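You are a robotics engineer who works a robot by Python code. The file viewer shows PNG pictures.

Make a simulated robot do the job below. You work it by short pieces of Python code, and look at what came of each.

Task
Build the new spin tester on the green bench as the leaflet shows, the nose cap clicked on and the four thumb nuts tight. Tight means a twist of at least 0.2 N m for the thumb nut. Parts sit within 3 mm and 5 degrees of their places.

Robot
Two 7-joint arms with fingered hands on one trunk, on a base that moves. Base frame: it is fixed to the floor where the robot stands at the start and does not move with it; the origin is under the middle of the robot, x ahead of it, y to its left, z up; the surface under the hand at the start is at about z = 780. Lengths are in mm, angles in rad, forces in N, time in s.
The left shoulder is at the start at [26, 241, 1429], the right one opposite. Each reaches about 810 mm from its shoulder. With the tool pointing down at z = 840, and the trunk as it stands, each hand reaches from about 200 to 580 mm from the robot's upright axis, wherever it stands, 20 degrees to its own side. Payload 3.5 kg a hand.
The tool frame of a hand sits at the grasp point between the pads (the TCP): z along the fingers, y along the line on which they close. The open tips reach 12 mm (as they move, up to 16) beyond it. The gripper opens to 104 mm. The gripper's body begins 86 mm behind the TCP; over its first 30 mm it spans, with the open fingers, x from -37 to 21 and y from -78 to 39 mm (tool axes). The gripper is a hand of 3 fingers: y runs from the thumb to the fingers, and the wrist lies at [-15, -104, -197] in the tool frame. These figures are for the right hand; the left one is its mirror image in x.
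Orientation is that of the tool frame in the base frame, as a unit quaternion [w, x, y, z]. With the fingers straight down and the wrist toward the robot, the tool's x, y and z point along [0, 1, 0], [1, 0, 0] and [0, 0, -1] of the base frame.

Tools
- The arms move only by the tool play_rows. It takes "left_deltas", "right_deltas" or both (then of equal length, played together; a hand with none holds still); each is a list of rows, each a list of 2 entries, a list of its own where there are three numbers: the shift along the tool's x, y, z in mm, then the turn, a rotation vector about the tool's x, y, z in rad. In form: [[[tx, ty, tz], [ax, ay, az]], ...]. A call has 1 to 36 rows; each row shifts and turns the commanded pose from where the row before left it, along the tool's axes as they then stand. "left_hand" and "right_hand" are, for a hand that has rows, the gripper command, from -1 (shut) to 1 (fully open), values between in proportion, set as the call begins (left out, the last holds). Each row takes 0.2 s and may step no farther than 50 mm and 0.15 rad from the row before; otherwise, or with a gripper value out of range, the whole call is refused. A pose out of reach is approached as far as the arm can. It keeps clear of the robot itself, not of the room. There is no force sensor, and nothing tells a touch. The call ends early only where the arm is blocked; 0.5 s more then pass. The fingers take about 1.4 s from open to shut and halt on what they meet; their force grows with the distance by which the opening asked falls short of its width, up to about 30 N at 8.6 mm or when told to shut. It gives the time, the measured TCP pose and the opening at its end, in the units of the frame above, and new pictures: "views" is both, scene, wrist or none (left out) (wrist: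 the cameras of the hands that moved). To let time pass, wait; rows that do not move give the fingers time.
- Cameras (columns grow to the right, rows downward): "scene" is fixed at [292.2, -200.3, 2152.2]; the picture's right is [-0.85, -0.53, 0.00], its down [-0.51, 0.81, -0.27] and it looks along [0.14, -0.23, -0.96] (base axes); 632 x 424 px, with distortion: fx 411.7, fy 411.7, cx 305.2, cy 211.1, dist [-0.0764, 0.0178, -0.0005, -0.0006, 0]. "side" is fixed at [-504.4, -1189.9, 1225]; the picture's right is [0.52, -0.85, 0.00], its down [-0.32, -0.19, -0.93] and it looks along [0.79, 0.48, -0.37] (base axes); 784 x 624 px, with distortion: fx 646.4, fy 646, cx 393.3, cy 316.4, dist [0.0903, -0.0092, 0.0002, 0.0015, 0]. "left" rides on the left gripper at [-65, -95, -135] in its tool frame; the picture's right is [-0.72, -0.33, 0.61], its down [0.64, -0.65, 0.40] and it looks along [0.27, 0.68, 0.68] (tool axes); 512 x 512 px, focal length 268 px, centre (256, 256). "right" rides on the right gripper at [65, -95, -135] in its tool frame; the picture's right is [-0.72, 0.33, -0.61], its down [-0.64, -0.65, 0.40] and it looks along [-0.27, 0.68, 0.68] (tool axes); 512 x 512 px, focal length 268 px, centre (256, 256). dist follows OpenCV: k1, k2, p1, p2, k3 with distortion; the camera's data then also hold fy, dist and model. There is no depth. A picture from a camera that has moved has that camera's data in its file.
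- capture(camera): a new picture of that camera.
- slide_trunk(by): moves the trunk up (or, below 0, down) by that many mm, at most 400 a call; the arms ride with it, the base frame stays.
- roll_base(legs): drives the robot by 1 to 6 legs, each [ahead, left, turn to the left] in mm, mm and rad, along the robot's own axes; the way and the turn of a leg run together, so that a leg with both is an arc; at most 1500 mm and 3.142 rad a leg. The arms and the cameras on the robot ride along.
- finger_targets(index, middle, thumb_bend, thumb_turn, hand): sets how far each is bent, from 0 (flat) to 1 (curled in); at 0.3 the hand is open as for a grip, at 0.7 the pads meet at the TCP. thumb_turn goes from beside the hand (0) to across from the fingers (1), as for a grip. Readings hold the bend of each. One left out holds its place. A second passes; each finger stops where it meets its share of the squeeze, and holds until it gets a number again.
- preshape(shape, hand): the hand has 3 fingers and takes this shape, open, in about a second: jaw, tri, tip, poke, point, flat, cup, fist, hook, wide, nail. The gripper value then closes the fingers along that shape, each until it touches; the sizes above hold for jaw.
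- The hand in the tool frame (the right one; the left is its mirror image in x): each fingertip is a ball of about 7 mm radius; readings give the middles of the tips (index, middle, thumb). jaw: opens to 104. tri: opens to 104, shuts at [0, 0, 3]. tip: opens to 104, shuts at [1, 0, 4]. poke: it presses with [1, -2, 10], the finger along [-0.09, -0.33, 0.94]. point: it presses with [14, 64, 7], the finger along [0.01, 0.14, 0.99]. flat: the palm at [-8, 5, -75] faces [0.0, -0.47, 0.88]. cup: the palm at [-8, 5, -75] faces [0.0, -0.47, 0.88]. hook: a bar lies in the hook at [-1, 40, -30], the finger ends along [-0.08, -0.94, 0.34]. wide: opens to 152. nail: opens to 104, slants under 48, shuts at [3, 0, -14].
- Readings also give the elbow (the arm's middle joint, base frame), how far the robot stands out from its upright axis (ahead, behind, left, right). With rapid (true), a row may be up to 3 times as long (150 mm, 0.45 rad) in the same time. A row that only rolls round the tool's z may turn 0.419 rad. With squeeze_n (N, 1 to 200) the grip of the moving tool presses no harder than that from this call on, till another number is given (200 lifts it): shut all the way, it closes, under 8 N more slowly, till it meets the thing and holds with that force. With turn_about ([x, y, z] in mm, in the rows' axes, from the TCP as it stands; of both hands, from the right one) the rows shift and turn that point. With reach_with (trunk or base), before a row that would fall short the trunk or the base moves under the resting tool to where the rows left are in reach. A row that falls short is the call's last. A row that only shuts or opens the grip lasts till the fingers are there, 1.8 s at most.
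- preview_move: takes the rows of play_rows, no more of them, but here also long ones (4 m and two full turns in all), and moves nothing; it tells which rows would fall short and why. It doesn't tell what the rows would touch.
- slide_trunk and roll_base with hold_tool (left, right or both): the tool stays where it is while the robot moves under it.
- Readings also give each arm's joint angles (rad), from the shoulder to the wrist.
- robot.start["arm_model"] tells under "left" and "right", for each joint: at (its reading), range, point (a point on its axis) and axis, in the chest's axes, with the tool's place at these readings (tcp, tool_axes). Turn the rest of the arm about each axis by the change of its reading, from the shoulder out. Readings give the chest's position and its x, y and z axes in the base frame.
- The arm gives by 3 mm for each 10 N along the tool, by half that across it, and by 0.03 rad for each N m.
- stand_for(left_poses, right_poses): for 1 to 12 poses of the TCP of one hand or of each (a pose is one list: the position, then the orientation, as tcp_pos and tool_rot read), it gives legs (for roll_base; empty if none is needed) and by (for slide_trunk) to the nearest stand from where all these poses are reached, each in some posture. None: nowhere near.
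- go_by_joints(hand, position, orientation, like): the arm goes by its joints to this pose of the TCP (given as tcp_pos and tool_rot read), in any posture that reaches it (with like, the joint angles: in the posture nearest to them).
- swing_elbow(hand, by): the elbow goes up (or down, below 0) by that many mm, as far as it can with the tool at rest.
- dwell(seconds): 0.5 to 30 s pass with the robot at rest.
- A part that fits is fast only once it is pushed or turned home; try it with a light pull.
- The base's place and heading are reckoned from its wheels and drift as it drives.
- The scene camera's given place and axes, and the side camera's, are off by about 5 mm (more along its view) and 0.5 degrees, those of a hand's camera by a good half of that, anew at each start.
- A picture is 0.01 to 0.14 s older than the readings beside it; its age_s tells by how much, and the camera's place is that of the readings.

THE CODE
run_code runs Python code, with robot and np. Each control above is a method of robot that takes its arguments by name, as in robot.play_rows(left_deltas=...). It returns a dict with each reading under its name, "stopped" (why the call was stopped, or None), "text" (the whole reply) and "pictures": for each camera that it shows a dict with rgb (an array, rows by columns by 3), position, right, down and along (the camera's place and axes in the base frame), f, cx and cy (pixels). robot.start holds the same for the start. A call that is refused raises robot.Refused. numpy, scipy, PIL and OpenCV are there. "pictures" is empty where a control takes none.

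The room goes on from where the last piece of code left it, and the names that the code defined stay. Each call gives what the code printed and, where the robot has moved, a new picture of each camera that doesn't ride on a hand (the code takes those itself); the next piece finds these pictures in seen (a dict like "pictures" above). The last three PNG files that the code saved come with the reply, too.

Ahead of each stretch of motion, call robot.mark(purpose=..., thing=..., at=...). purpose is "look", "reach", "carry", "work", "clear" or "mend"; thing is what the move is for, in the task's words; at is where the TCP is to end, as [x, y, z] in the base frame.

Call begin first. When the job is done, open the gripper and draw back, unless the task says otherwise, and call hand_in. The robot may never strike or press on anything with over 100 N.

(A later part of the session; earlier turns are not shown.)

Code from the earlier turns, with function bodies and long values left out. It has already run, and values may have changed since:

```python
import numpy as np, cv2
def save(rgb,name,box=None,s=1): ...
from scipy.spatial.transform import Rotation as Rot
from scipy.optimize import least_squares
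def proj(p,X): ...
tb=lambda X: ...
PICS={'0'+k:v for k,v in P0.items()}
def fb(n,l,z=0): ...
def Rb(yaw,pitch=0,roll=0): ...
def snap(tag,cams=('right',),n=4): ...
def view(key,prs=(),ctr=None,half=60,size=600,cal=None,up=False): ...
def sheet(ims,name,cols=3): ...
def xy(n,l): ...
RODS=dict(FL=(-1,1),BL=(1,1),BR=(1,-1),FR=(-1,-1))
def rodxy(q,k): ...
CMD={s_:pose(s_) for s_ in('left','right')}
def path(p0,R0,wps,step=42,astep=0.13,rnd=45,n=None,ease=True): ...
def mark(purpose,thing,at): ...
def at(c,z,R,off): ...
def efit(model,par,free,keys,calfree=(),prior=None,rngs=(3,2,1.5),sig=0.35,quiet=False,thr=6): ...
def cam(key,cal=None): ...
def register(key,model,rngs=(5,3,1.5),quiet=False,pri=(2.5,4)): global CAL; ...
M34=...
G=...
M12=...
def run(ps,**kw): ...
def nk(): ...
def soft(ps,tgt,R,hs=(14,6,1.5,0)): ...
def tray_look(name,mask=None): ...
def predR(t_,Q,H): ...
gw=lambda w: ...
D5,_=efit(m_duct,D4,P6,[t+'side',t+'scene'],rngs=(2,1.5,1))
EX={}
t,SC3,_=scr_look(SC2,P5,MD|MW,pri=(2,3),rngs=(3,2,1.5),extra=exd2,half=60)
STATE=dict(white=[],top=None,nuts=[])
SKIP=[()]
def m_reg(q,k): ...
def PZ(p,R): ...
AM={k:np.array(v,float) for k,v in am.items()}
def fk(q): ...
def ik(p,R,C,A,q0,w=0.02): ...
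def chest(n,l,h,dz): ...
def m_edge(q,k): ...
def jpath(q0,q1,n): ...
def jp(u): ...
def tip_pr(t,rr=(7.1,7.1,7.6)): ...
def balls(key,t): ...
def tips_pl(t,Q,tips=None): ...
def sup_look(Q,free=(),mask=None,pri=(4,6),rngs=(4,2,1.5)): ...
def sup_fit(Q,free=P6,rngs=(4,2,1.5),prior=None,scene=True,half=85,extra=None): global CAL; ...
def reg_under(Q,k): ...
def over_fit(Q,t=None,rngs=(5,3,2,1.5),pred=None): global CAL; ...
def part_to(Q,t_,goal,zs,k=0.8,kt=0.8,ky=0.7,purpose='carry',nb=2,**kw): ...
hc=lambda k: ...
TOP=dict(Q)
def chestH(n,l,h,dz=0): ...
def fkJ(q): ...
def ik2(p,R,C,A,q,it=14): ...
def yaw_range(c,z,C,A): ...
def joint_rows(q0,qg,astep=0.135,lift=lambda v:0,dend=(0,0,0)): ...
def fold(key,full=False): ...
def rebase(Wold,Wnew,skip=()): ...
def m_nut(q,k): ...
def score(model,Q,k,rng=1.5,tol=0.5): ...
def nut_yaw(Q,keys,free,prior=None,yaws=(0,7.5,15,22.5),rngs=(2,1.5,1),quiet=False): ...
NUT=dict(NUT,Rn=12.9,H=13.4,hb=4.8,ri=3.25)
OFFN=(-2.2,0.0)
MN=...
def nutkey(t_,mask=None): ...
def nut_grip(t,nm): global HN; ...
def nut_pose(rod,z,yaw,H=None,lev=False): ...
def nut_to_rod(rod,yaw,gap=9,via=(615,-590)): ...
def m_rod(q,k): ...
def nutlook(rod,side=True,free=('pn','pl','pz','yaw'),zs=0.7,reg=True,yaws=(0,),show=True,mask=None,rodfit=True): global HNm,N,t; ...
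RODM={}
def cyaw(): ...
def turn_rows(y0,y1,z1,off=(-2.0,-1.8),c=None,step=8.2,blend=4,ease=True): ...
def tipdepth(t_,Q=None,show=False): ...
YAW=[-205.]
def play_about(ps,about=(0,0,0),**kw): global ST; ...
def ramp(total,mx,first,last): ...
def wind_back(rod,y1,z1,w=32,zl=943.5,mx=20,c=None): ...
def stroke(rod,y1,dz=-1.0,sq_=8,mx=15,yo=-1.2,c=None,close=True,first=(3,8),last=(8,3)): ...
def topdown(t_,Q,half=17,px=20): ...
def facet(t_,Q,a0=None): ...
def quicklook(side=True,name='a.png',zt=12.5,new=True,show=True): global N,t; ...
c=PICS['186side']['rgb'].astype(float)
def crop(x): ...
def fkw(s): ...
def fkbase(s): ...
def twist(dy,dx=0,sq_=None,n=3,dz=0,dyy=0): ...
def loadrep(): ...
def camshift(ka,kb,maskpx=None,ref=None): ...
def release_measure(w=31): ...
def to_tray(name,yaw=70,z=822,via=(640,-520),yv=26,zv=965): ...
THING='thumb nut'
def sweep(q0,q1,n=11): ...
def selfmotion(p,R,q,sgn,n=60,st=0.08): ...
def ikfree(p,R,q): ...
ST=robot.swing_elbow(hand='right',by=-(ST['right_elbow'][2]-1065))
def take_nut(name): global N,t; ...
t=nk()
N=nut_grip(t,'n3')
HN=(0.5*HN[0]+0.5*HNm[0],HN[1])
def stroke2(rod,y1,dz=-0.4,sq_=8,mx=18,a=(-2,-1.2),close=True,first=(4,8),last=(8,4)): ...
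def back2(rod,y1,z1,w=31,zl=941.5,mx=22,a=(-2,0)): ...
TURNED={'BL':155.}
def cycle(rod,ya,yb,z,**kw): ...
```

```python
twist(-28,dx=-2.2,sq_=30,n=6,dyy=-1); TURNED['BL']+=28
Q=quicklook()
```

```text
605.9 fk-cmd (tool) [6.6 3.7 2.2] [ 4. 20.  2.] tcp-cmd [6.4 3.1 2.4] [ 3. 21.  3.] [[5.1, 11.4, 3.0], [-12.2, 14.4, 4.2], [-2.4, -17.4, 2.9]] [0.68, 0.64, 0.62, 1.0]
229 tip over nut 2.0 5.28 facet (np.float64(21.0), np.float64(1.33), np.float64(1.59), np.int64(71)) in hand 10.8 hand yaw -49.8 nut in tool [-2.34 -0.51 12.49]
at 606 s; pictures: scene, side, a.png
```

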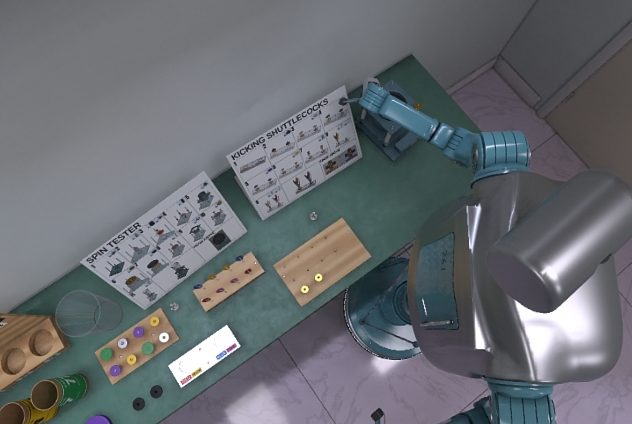

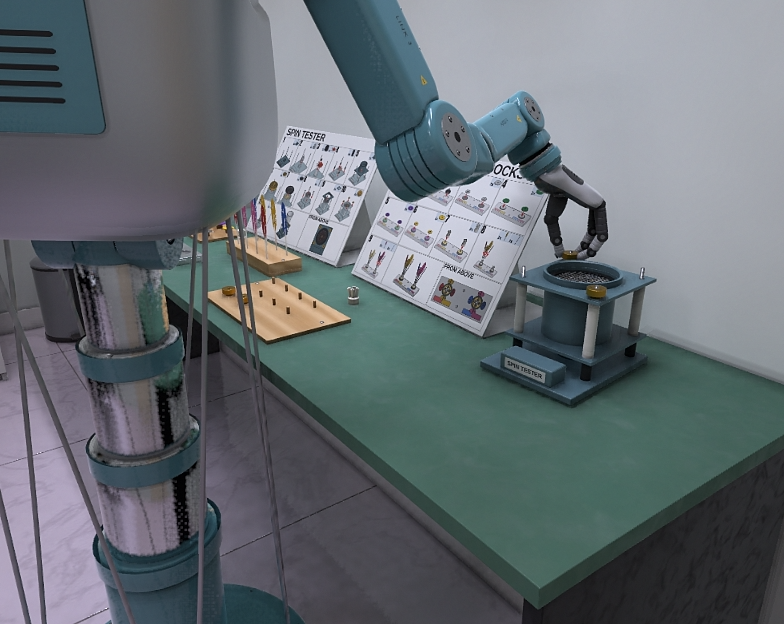

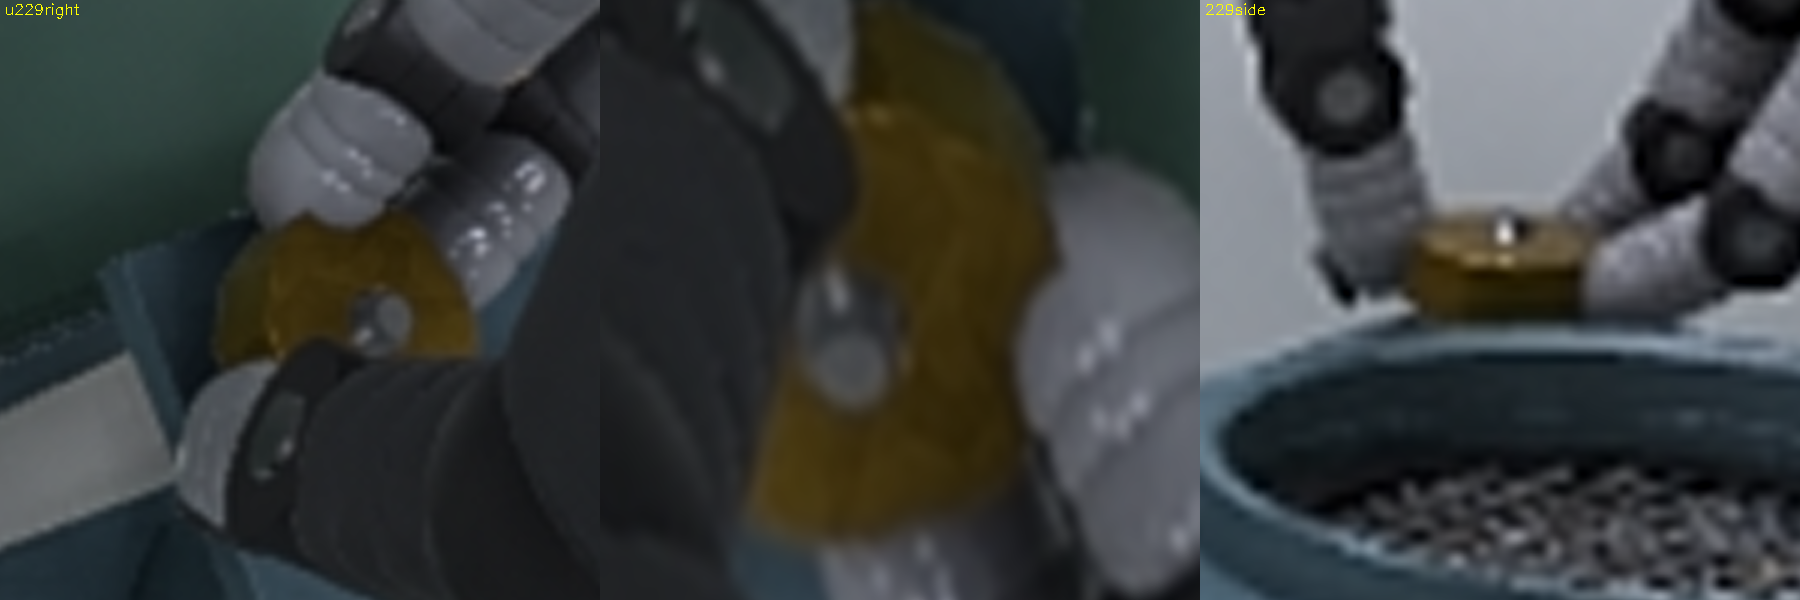

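```python
x=release_measure(34)
b=PICS[t+'side']['rgb'].astype(float)
sheet([crop(np.clip(128+3*(b-c*b.mean()/c.mean()),0,255).astype(np.uint8)),crop(b.astype(np.uint8))],'b.png',2)
```

```text
607.3 fk-cmd (tool) [0.3 3.4 4.5] [ 2.  0. 14.] tcp-cmd [0.  3.3 3.4] [ 2.  0. 13.] [[6.2, 24.4, 4.3], [-11.4, 24.6, 3.8], [-0.2, -24.9, 2.7]] [0.57, 0.57, 0.57, 1.0]
dq [-12.  12. -15.  -2.   5. -21.  19.]
230 tip over nut -0.45 0.34 facet (np.float64(16.0), np.float64(0.54), np.float64(1.06), np.int64(164)) in hand 6.4 hand yaw -50.4 nut in tool [ 1.02 -0.96 12.5 ]
shift (tool) [-8.37  0.92  4.59] turn mrad [ -5.35 -42.31  11.64] sd [0.15 0.07 0.08 0.55 0.99 0.29] n 132 51 116 med 0.8163260918468893
twist held about 0.435 N m; side force [55.81 -6.16]
at 607 s; pictures: scene, side, a.png, b.png
```

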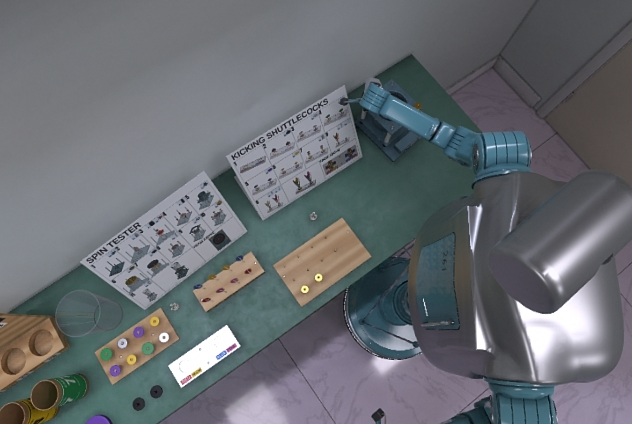

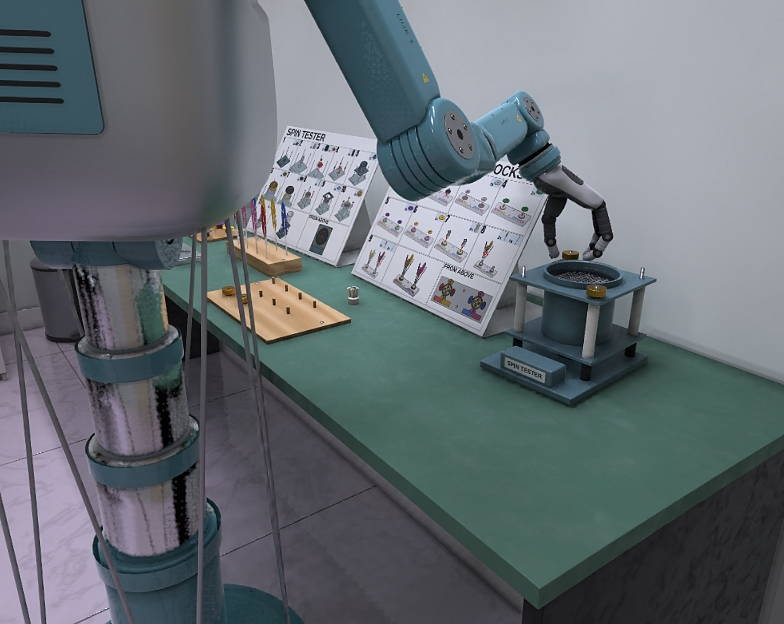

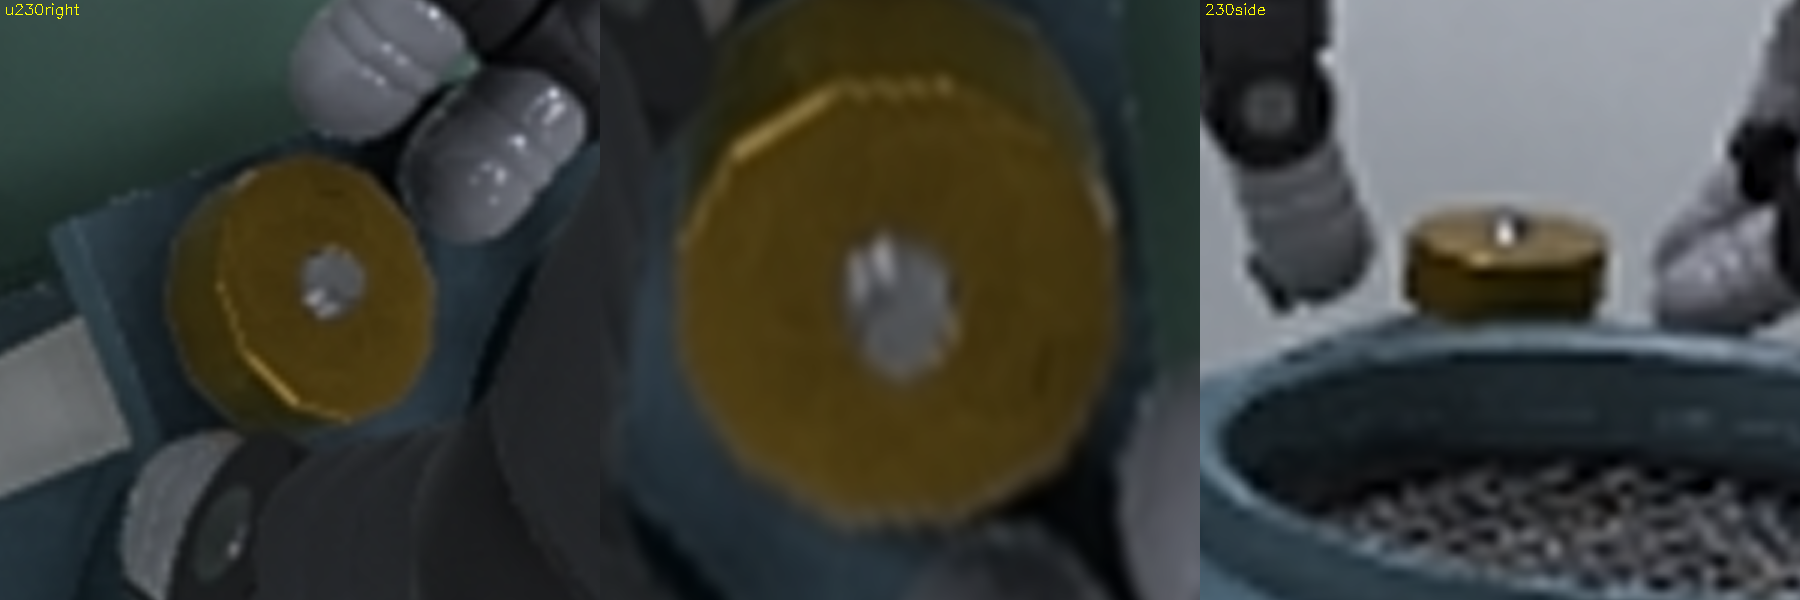

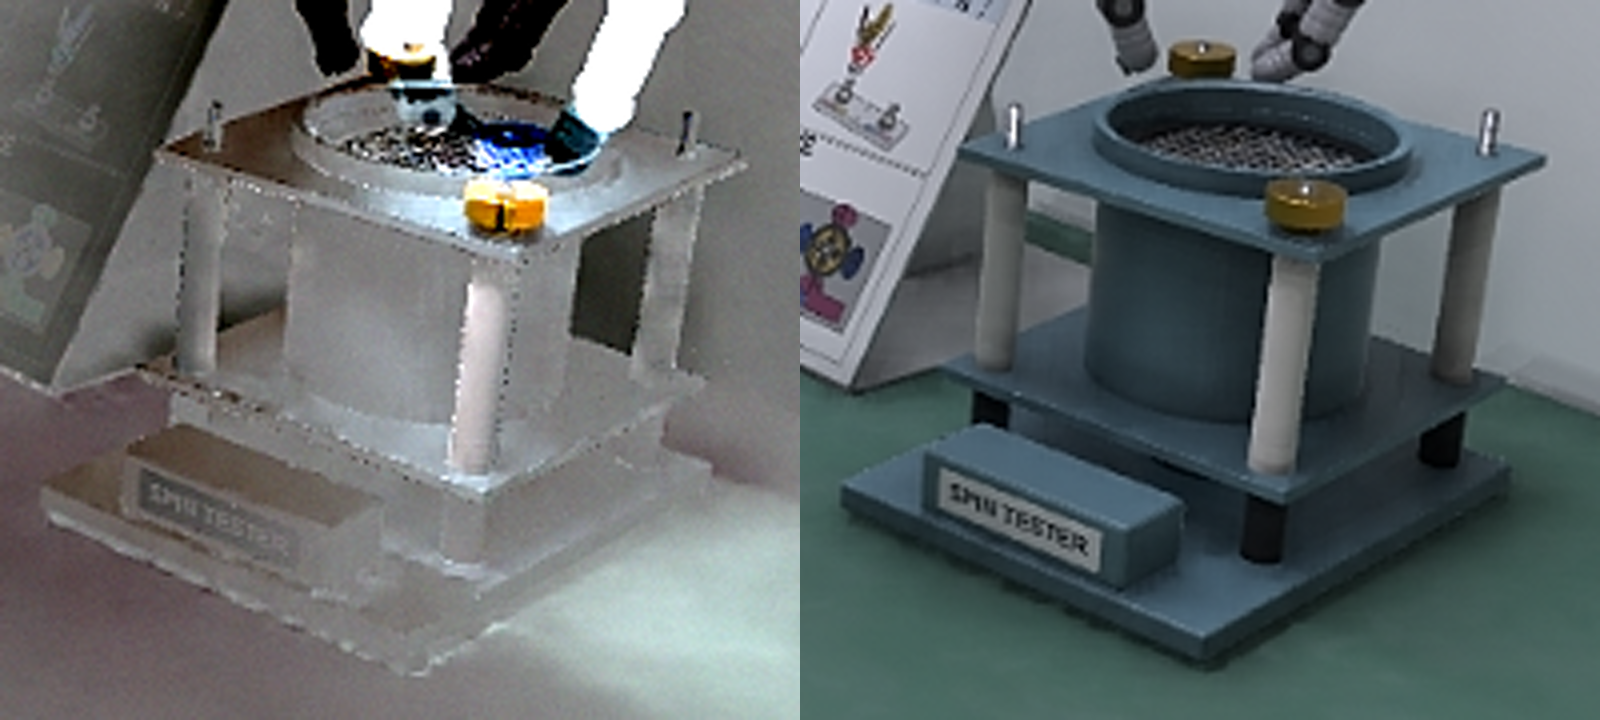

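```python
def tighten(rod,y1,a=(0.3,-1.2),sq1=20,sq2=30,split=0.5):
    """close hard and twist to y1 about the nut"""
    y0=YAW[0]; ym=y0+(y1-y0)*split
    stroke2(rod,ym,dz=0,sq_=sq1,mx=7,a=a,first=(3,),last=()); loadrep()
    stroke2(rod,y1,dz=0,sq_=sq2,mx=6,a=a,first=(5,),last=(3,),close=False); loadrep()
back2('BL',22,934.2,zl=936,w=30,mx=20,a=(0.6,-0.5)); Q=quicklook(show=False); print(ST['right_fingertips'])
tighten('BL',-44,a=(0.6,-1.0))
Q=quicklook(name='b.png')
```

```text
right t=609.8 at [ 812.37 -662.96  931.6 ] yaw 21.1 meas-cmd [ 1.03 -2.99 -2.6 ] rot [  4.46   0.31 -16.07] w=29.7 q=[-0.785, 0.81, 0.56, 1.632, 0.833, -0.613, 0.305] chest z 1385.5 stopped=None
231 tip over nut 0.15 0.49 facet (np.float64(15.0), np.float64(1.23), np.float64(1.37), np.int64(149)) in hand 23.6 hand yaw 21.4 nut in tool [-0.82 -3.08 12.5 ]
[[5.5, 22.1, 4.2], [-10.9, 22.2, 3.2], [-0.4, -23.1, 3.3]]
right t=612.0 at [ 815.7  -661.34  932.2 ] yaw -11.4 meas-cmd [ 4.19 -0.96 -2.  ] rot [12.12 -7.29 -6.12] w=12.5 q=[-0.494, 0.548, 0.597, 1.744, 0.257, -1.058, 0.838] chest z 1386.7 stopped=None
    [[7.1, 8.7, 4.7], [-12.0, 13.0, 4.3], [-4.8, -19.6, 2.8]]
612.0 fk-cmd (tool) [-0.9  4.5  2.1] [-4. 13.  8.] tcp-cmd [-0.1  4.3  2. ] [-5. 13.  6.] [[7.1, 8.7, 4.7], [-12.0, 13.0, 4.3], [-4.8, -19.6, 2.8]] [0.69, 0.65, 0.62, 1.0]
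right t=613.9 at [ 818.79 -665.36  933.  ] yaw -44.7 meas-cmd [ 7.84 -4.64 -1.2 ] rot [  3.38  -4.95 -12.26] w=1.9 q=[-0.223, 0.443, 0.569, 1.688, -0.098, -1.456, 1.229] chest z 1386.6 stopped=None
    [[4.8, 1.3, 2.2], [-11.9, 3.3, 1.8], [11.2, 3.8, -3.7]]
613.9 fk-cmd (tool) [3.4 7.9 2.1] [-1.  6. 12.] tcp-cmd [2.2 8.8 1.2] [-1.  6. 12.] [[4.8, 1.3, 2.2], [-11.9, 3.3, 1.8], [11.2, 3.8, -3.7]] [0.72, 0.72, 0.71, 0.96]
232 tip over nut 1.45 0.73 facet (np.float64(7.5), np.float64(0.45), np.float64(0.65), np.int64(11)) in hand 21.9 hand yaw -44.4 nut in tool [-2.63 -2.11 12.5 ]
at 614 s; pictures: scene, side, b.png
```

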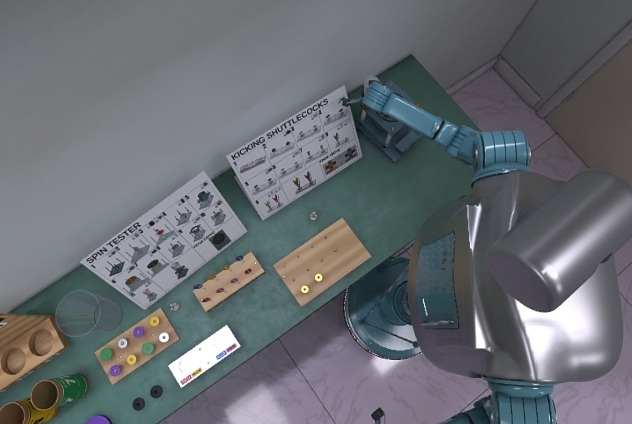

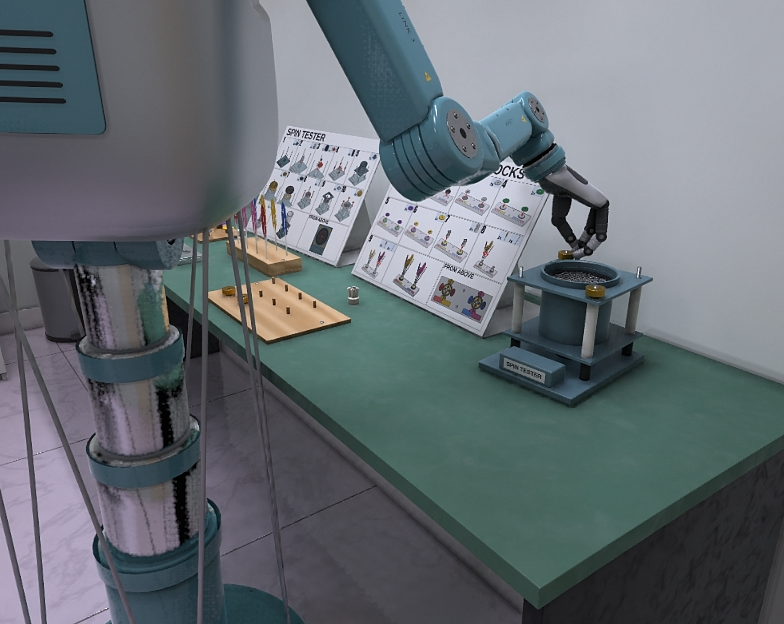

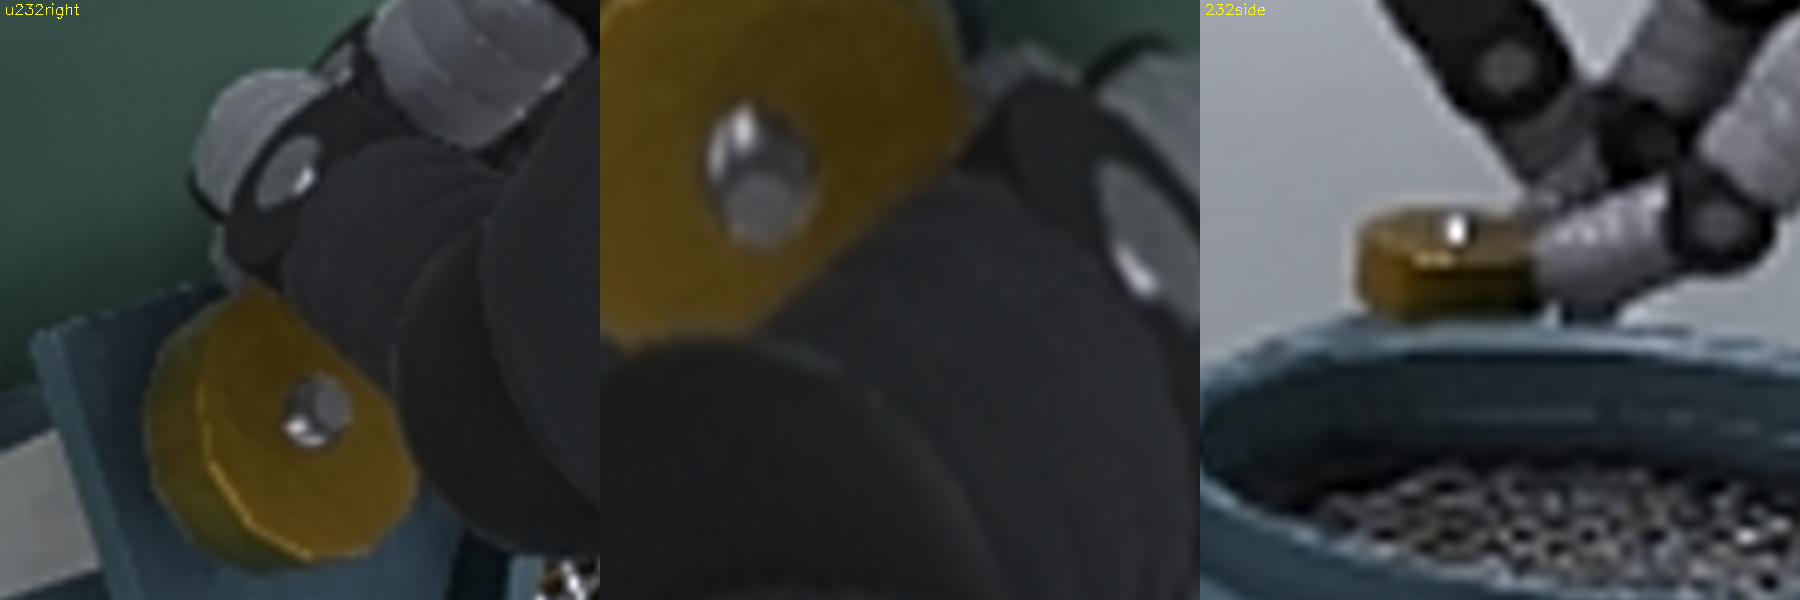

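```python
p0,R0=CMD['right']; y_=R0[:,1]; x_=R0[:,0]
ps=[(p0+3*y_+1.5*x_+[0,0,1],R0),(p0+6*y_+3*x_+[0,0,5],R0),(p0+7*y_+3*x_+[0,0,13],R0),(p0+7*y_+3*x_+[0,0,21],R0),(p0+7*y_+3*x_+[0,0,24],R0)]
mark('mend',THING,ps[-1][0]); run(ps,squeeze_n=8); loadrep()
t=nk(); snap(t,('right','side','scene'),8); PICS[t+'right']['mask']=M34|M12
b=PICS[t+'side']['rgb'].astype(float)
sheet([crop(np.clip(128+3*(b-c*b.mean()/c.mean()),0,255).astype(np.uint8)),crop(b.astype(np.uint8))],'b.png',2)
save(PICS[t+'right']['rgb'],'a.png',s=2)
```

```text
right t=615.4 at [ 820.3 -666.9  956.5] yaw -44.8 meas-cmd [ 2.23 -3.47 -1.7 ] rot [  7.21   0.08 -14.22] w=0.0 q=[-0.23, 0.478, 0.59, 1.74, -0.054, -1.525, 1.21] chest z 1387.6 stopped=None
615.4 fk-cmd (tool) [-0.5  3.2  1. ] [ 6.  6. 12.] tcp-cmd [-0.9  4.   1.7] [ 5.  5. 14.] [[4.7, -1.8, 1.6], [-10.7, -0.6, 2.1], [11.9, -1.7, 0.3]] [0.71, 0.72, 0.74, 0.97]
at 615 s; pictures: scene, side, b.png, a.png
```

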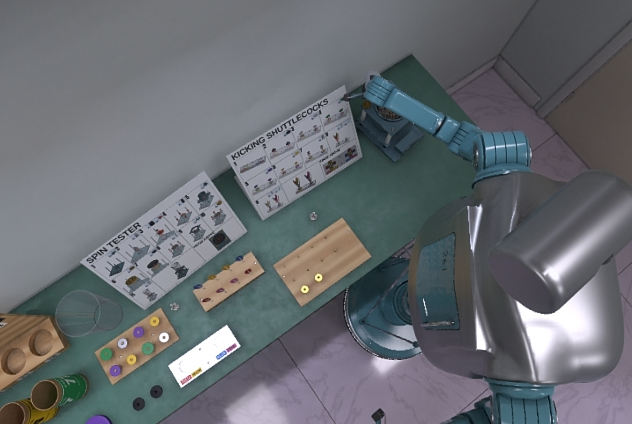

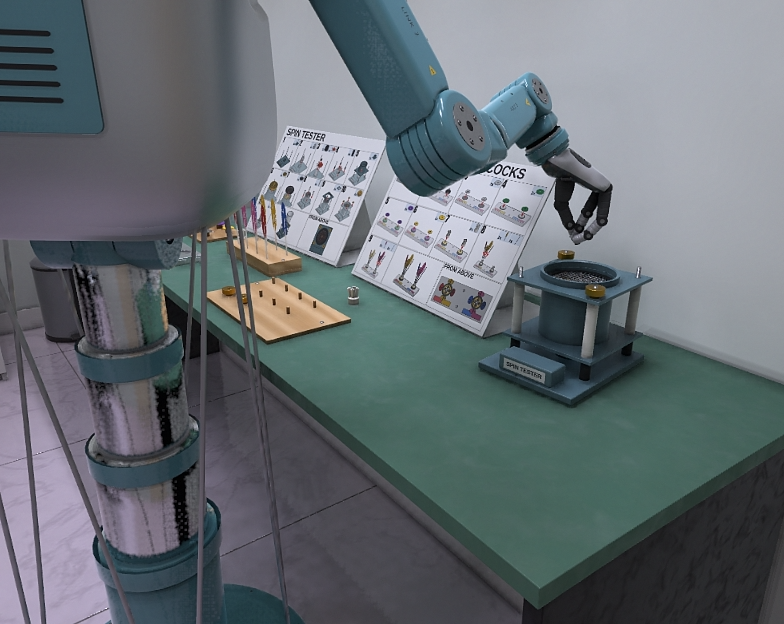

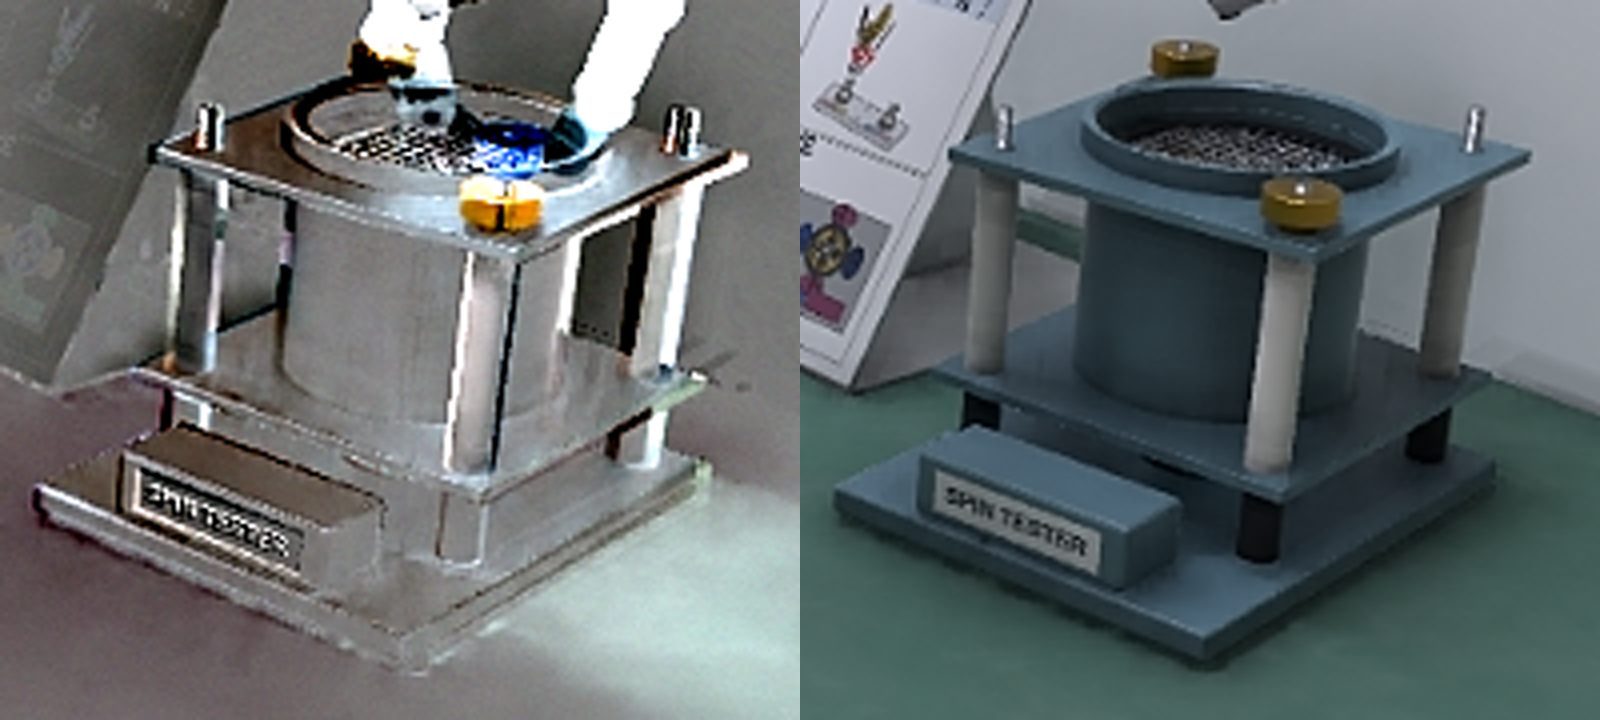

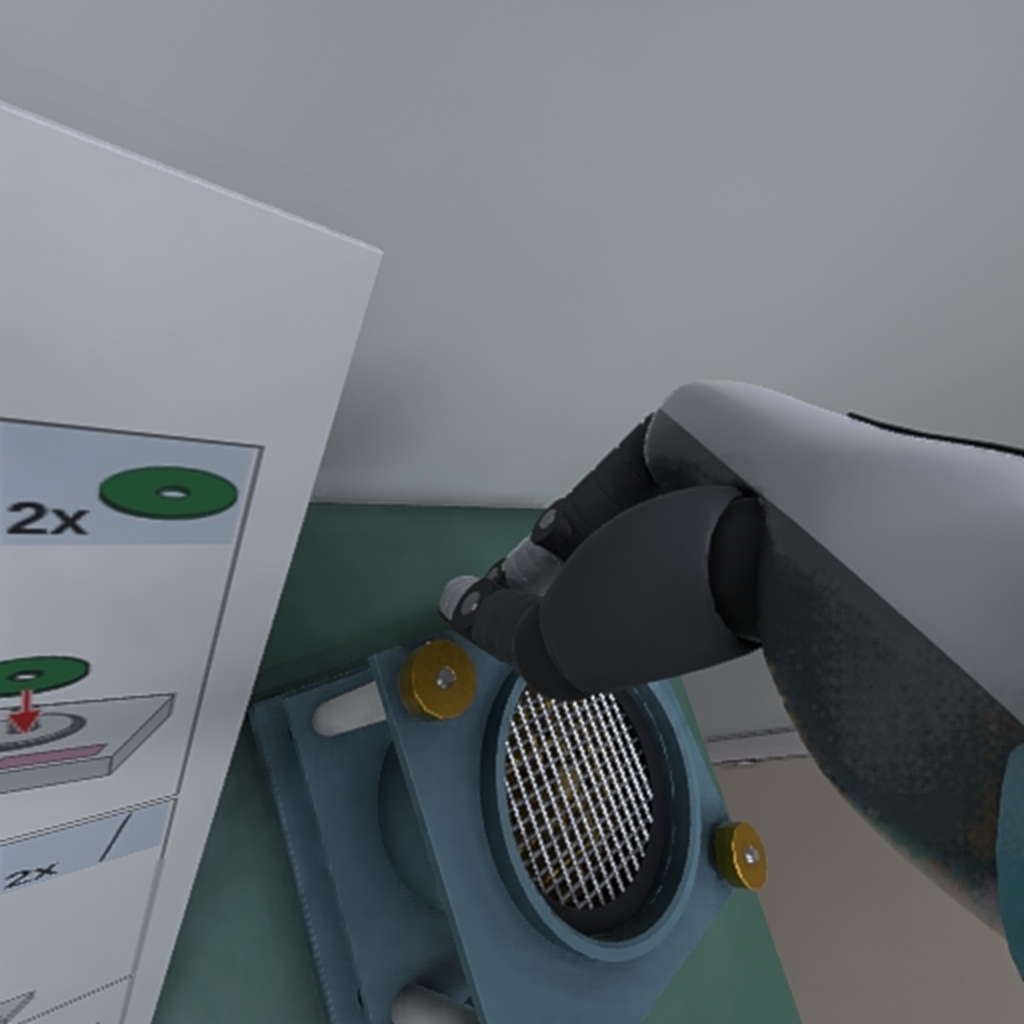

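```python
def Jtool(s):
    q=np.array(s['right_joint angles']); T,B,J,O=fkJ(q); J=J.copy(); J[:3]*=0.3
    return np.vstack([B.T@J[:3],B.T@J[3:]])   # m/rad, tool axes
EV={}
for nm,a,b_ in(('A','203','204'),('B','207','208'),('C','210','211'),('D','229','230')):
    sa,sb=PICS[a+'right']['st'],PICS[b_+'right']['st']; J=Jtool(sa); dq=(np.array(sa['right_joint angles'])-np.array(sb['right_joint angles']))*1000
    if nm=='A': dq=dq+np.linalg.pinv(J)@np.array([0,0,-1.5,0,0,0])
    EV[nm]=(J,dq); print(nm,np.round(dq,1),np.round(J@dq,1),'null part',round(float(np.linalg.svd(J)[2][-1]@dq),1),'chest',np.array(sa['chest position'])-np.array(sb['chest position']))
s0=dict(robot.start); J0=Jtool({'right_joint angles':AM['at']})
def fitc(cart):
    def solve(c,J,dq):
        Cc=np.diag([0.15,0.15,0.3,30,30,30])*cart; M=np.diag(c)@J.T+np.linalg.pinv(J*np.array([1/.3]*3+[1]*3)[:,None])@(Cc*np.array([1/.3]*3+[1]*3)[:,None])
        P=np.diag([0.01,0.01,0.1,1/0.04,1/0.04,0.1]); A=np.vstack([M/0.8,P]); y=np.r_[dq/0.8,np.zeros(6)]; w=np.linalg.lstsq(A,y,rcond=None)[0]; return w,A@w-y
    def f(x):
        c=np.exp(x); r=[solve(c,*EV[k])[1] for k in EV]
        if not cart: Cx=J0@np.diag(c)@J0.T; r.append([np.log(np.trace(Cx[3:,3:])/3/30)/0.05])
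        r.append(np.r_[x[0]-x[1],x[1]-x[2],x[2]-x[3],x[4]-x[5],x[5]-x[6]]/0.8); return np.concatenate(r)
    r=least_squares(f,np.log([2,2,2,3,8,8,15.])); c=np.exp(r.x); Cx=J0@np.diag(c)@J0.T
    print('cart',cart,'cost',round(r.cost,1),'c mrad/Nm',np.round(c,1),'at start',np.round(np.diag(Cx),2))
    for k in EV: print('  ',k,np.round(solve(c,*EV[k])[0],2))
fitc(0); fitc(1)
```

```text
A [ 6.6  0.8 -2.3 -0.3 -3.7  5.9  7.8] [ 4.2  0.6 -1.  -5.3 11.2  2.5] null part 1.5 chest [ 0.5 -0.7  0.5]
B [ 0.  2.  0.  1.  4.  1. -2.] [ 1.3 -0.2 -0.7  2.3  3.1 -2.9] null part 1.0 chest [0.7 1.1 1. ]
C [ 0. -4. -2.  2.  0.  5. -5.] [-0.3 -0.5  0.7  0.8  0.8 -9.3] null part 1.6 chest [0.3 0.2 0. ]
D [ 12. -12.  15.   2.  -5.  21. -19.] [  6.    0.4  -2.1   0.9  21.2 -11.6] null part -30.0 chest [1.  0.3 0.8]
cart 0 cost 337.7 c mrad/Nm [ 6.6  0.1  0.1  0.1 32.  23.2 28.5] at start [ 1.32  2.14  0.48 32.41 33.58 24.56]
   A [ -0.16  -5.73 -13.93  -0.    -0.01   0.29]
   B [ 0.18 -0.01  0.93  0.   -0.   -0.08]
   C [ 0.31 -0.23  0.09 -0.    0.   -0.23]
   D [ 0.9  -1.54 -6.32 -0.   -0.   -0.92]
cart 1 cost 156.9 c mrad/Nm [ 285.8    5.1  303.2  271.1  356.9   62.2 1504.2] at start [  34.02   75.21   46.78  697.71  833.71 1257.22]
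   A [ 0.1   0.19  0.2  -0.04  0.01 -0.01]
   B [ 0.13  0.09  0.05  0.01 -0.   -0.01]
   C [-0.36  0.24  0.03  0.05  0.09 -0.06]
   D [ 0.26  0.75  0.61 -0.    0.13 -0.13]
at 615 s; pictures: none, as the robot has not moved
```

```python
STATE['nuts']=['FR','BL']; SKIP[0]=()
def m_mov(q,k):
    (_,X,T),=m_reg(q,k); c0=np.r_[xy(G['sn'],G['sl']),0]; Z=Rot.from_euler('z',q['dy'],degrees=True).as_matrix()
    return [('p',(X-c0)@Z.T+c0+fb(q['dn'],q['dl'],0),T@Z.T)]
def stand_shift(keys,x0=(0,0,0),rngs=(3,2,1.5,1),calfree=()):
    return efit(m_mov,dict(dn=x0[0],dl=x0[1],dy=x0[2]),['dn','dl','dy'],keys,rngs=rngs,calfree=calfree,thr=4)[0]
print('before'); S0=stand_shift(['230side']); S0b=stand_shift(['186side'])
print('after'); S1=stand_shift([t+'side'],(0,3.5,2.5))
u=proj(cam(t+'side'),fb(757,-725,860))[0]
sheet([view('230side',m_mov(S0,'230side'),ctr=tuple(u),half=100,size=900),view(t+'side',m_mov(S1,t+'side'),ctr=tuple(u),half=100,size=900)],'a.png',2)
```

```text
before
dn=0.05(0.17)  dl=0.53(0.14)  dy=0.04(0.11)
    230side 330/343 med 0.20;
dn=-0.36(0.17)  dl=0.20(0.15)  dy=0.07(0.11)
    186side 310/343 med 0.20;
after
dn=-2.38(0.17)  dl=3.82(0.14)  dy=1.94(0.11)
    233side 335/343 med 0.22;
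at 615 s; pictures: a.png
```

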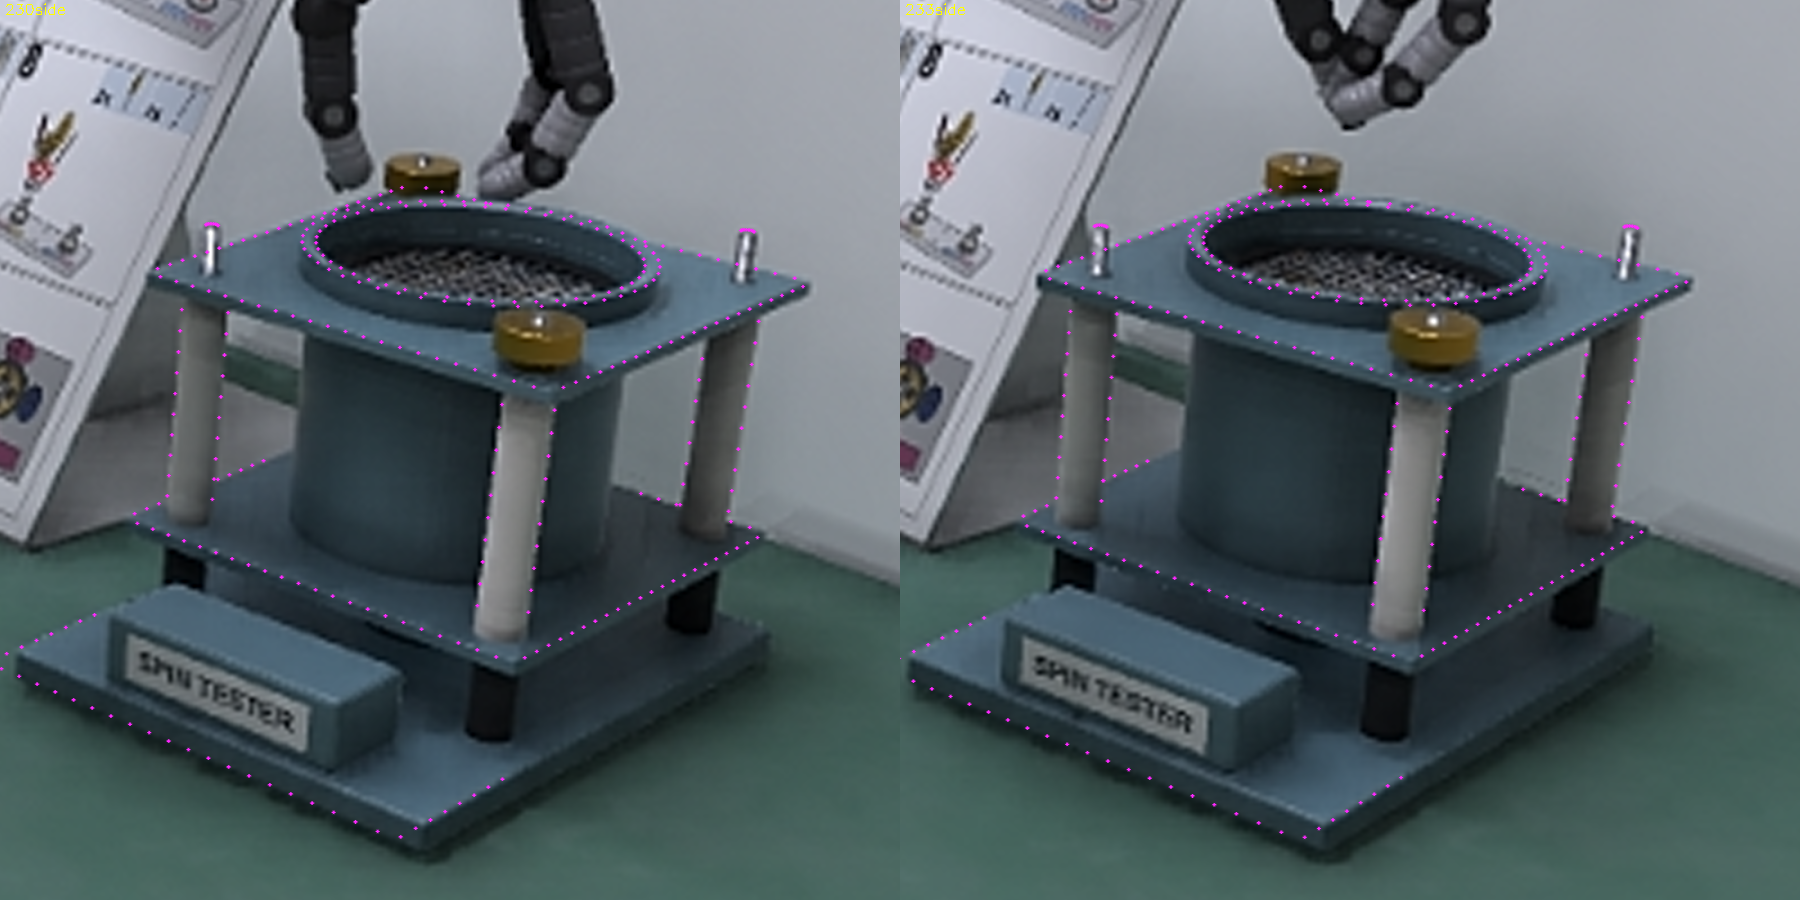

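```python
def move_stand(dn,dl,dy):
    c0=np.array([G['sn'],G['sl']]); a=np.radians(dy); Z=np.array([[np.cos(a),-np.sin(a)],[np.sin(a),np.cos(a)]]); f=lambda p:Z@(np.array(p)-c0)+c0+[dn,dl]
    done=[]
    for Q in(D5,SC3,STATE['top'],TOP):
        if any(Q is d for d in done): continue
        Q['pn'],Q['pl']=f((Q['pn'],Q['pl'])); Q['yaw']+=dy; done.append(Q)
    for r in RODM: RODM[r]=tuple(f(RODM[r]))
    G['sn']+=dn; G['sl']+=dl; G['syaw']+=dy
    for k in [k for k in EX if isinstance(k,tuple) and k[0]=='st']: EX.pop(k)
move_stand(-2.25,3.45,1.9); print(RODM,{r:tb(np.r_[rodxy(G,r),0])[:2] for r in RODS})
stand_shift([t+'side'])
register(t+'right',m_reg,rngs=(4,2.5,1.5))
k=nutkey(t); PICS[k]['mask']=np.zeros_like(MN)
Q=dict(NUT,pn=RODM['BL'][0],pl=RODM['BL'][1],pz=921.4,yaw=0)
Q,_=efit(m_nut,Q,['pn','pl'],[k],rngs=(3,2),thr=2.5)
MN_=MN.copy(); MN=np.zeros_like(MN); print(facet(t,Q)); MN=MN_
Q0=tipdepth('230',predR('230',N,(np.array([1,-1,12.5]),HN[1])))[2]
sheet([topdown('230',Q0),topdown(t,Q)],'a.png',2)
```

```text
{'FR': (np.float64(703.4281634383661), np.float64(-789.9935519534116)), 'BL': (np.float64(806.1894275221981), np.float64(-654.4119433042555))} {'FL': array([ 687.61, -670.59]), 'BL': array([ 806.23, -654.66]), 'BR': array([ 822.16, -773.28]), 'FR': array([ 703.54, -789.21])}
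dn=-0.13(0.17)  dl=0.36(0.14)  dy=0.04(0.11)
    233side 336/344 med 0.22;

    233right 133/269 med 0.27;
e [-0.45 -1.    0.25  1.32  2.15  2.09] tcp [ 818.51 -663.09  960.05]
pn=806.18(0.09)  pl=-656.57(0.08)
    u233right 82/82 med 0.33;
(np.float64(10.0), np.float64(0.59), np.float64(1.2), np.int64(235))
at 615 s; pictures: a.png
```

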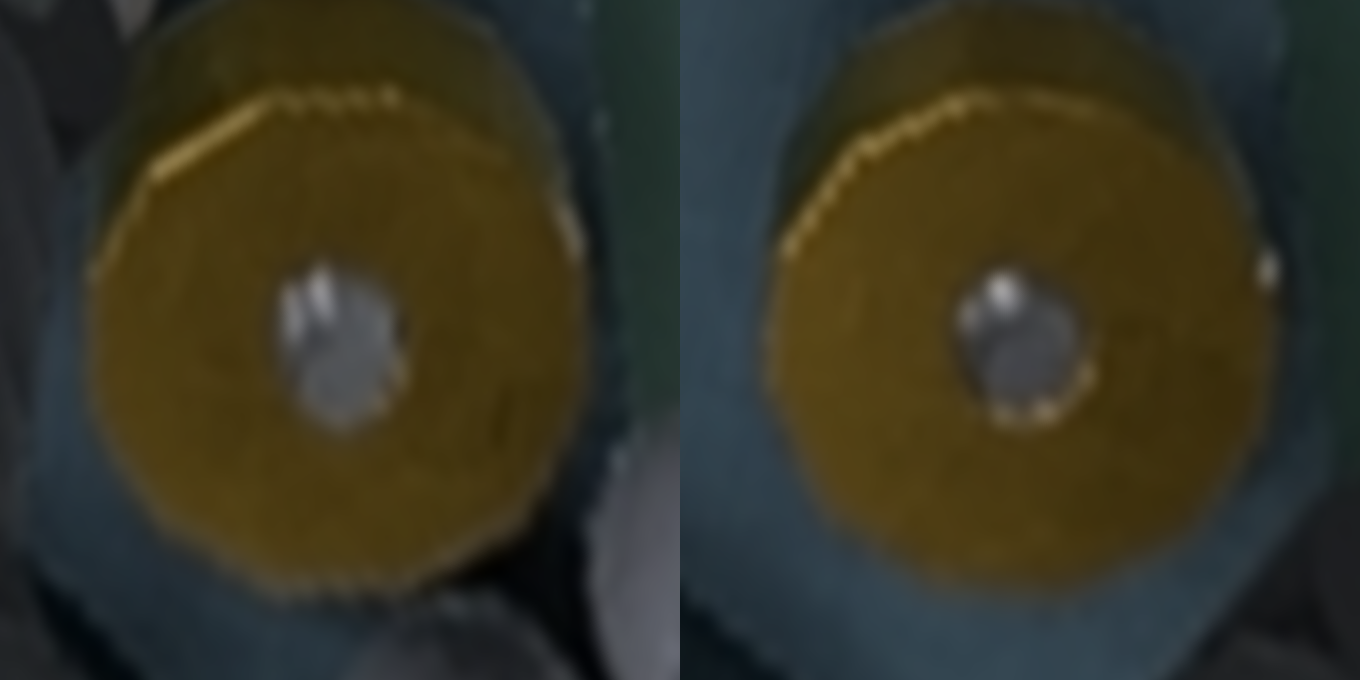

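```python
def to_tray2(name,yaw=75,z=822,via=(640,-560),yv=24,zv=965):
    p0,R0=CMD['right']; y0=YAW[0]; R=Rb(yaw); tgt=at(xy(G[name+'n'],G[name+'l']),z,R,OFFN)
    v=fb(*via,zv); u=np.r_[p0[:2],972]; m=fb(720,-665,980)
    w=[(u,Rb(y0+np.clip((yv-y0)*0.15,-12,12))),(m,Rb((y0+yv)/2)),(v,Rb(yv)),(np.r_[(tgt+fb(15,-50))[:2],885],R),(tgt+[0,0,14],R)]
    return soft(path(p0,R0,w,step=46,astep=0.14,rnd=25),tgt,R,(6,1.5,0)),tgt,yaw
ps,tgt,yw=to_tray2('n2'); print(len(ps)); 
mark('reach',THING,tgt); run(ps,grip=gw(36)); YAW[0]=yw; print(ST['right_fingertips'])
t=tray_look('n2')
```

```text
23
right t=620.3 at [ 454.19 -199.8   820.8 ] yaw 74.2 meas-cmd [ 7.31  1.5  -1.2 ] rot [  1.86   2.13 -14.61] w=34.6 q=[0.101, 0.18, -0.728, 1.484, -0.065, -0.808, 0.421] chest z 1386.6 stopped=None
[[6.3, 25.0, 3.9], [-11.1, 24.9, 4.5], [0.5, -26.2, 3.3]]

    234right 73/144 med 0.18;
e [-2.4   1.11 -0.43 -3.7   1.6   2.99] tcp [ 447.52 -200.3   825.08]
part in tool [-1.84 -1.13 -0.01] tilt [  -2.19    2.69 -999.99]
at 620 s; pictures: scene, side, a.png
```

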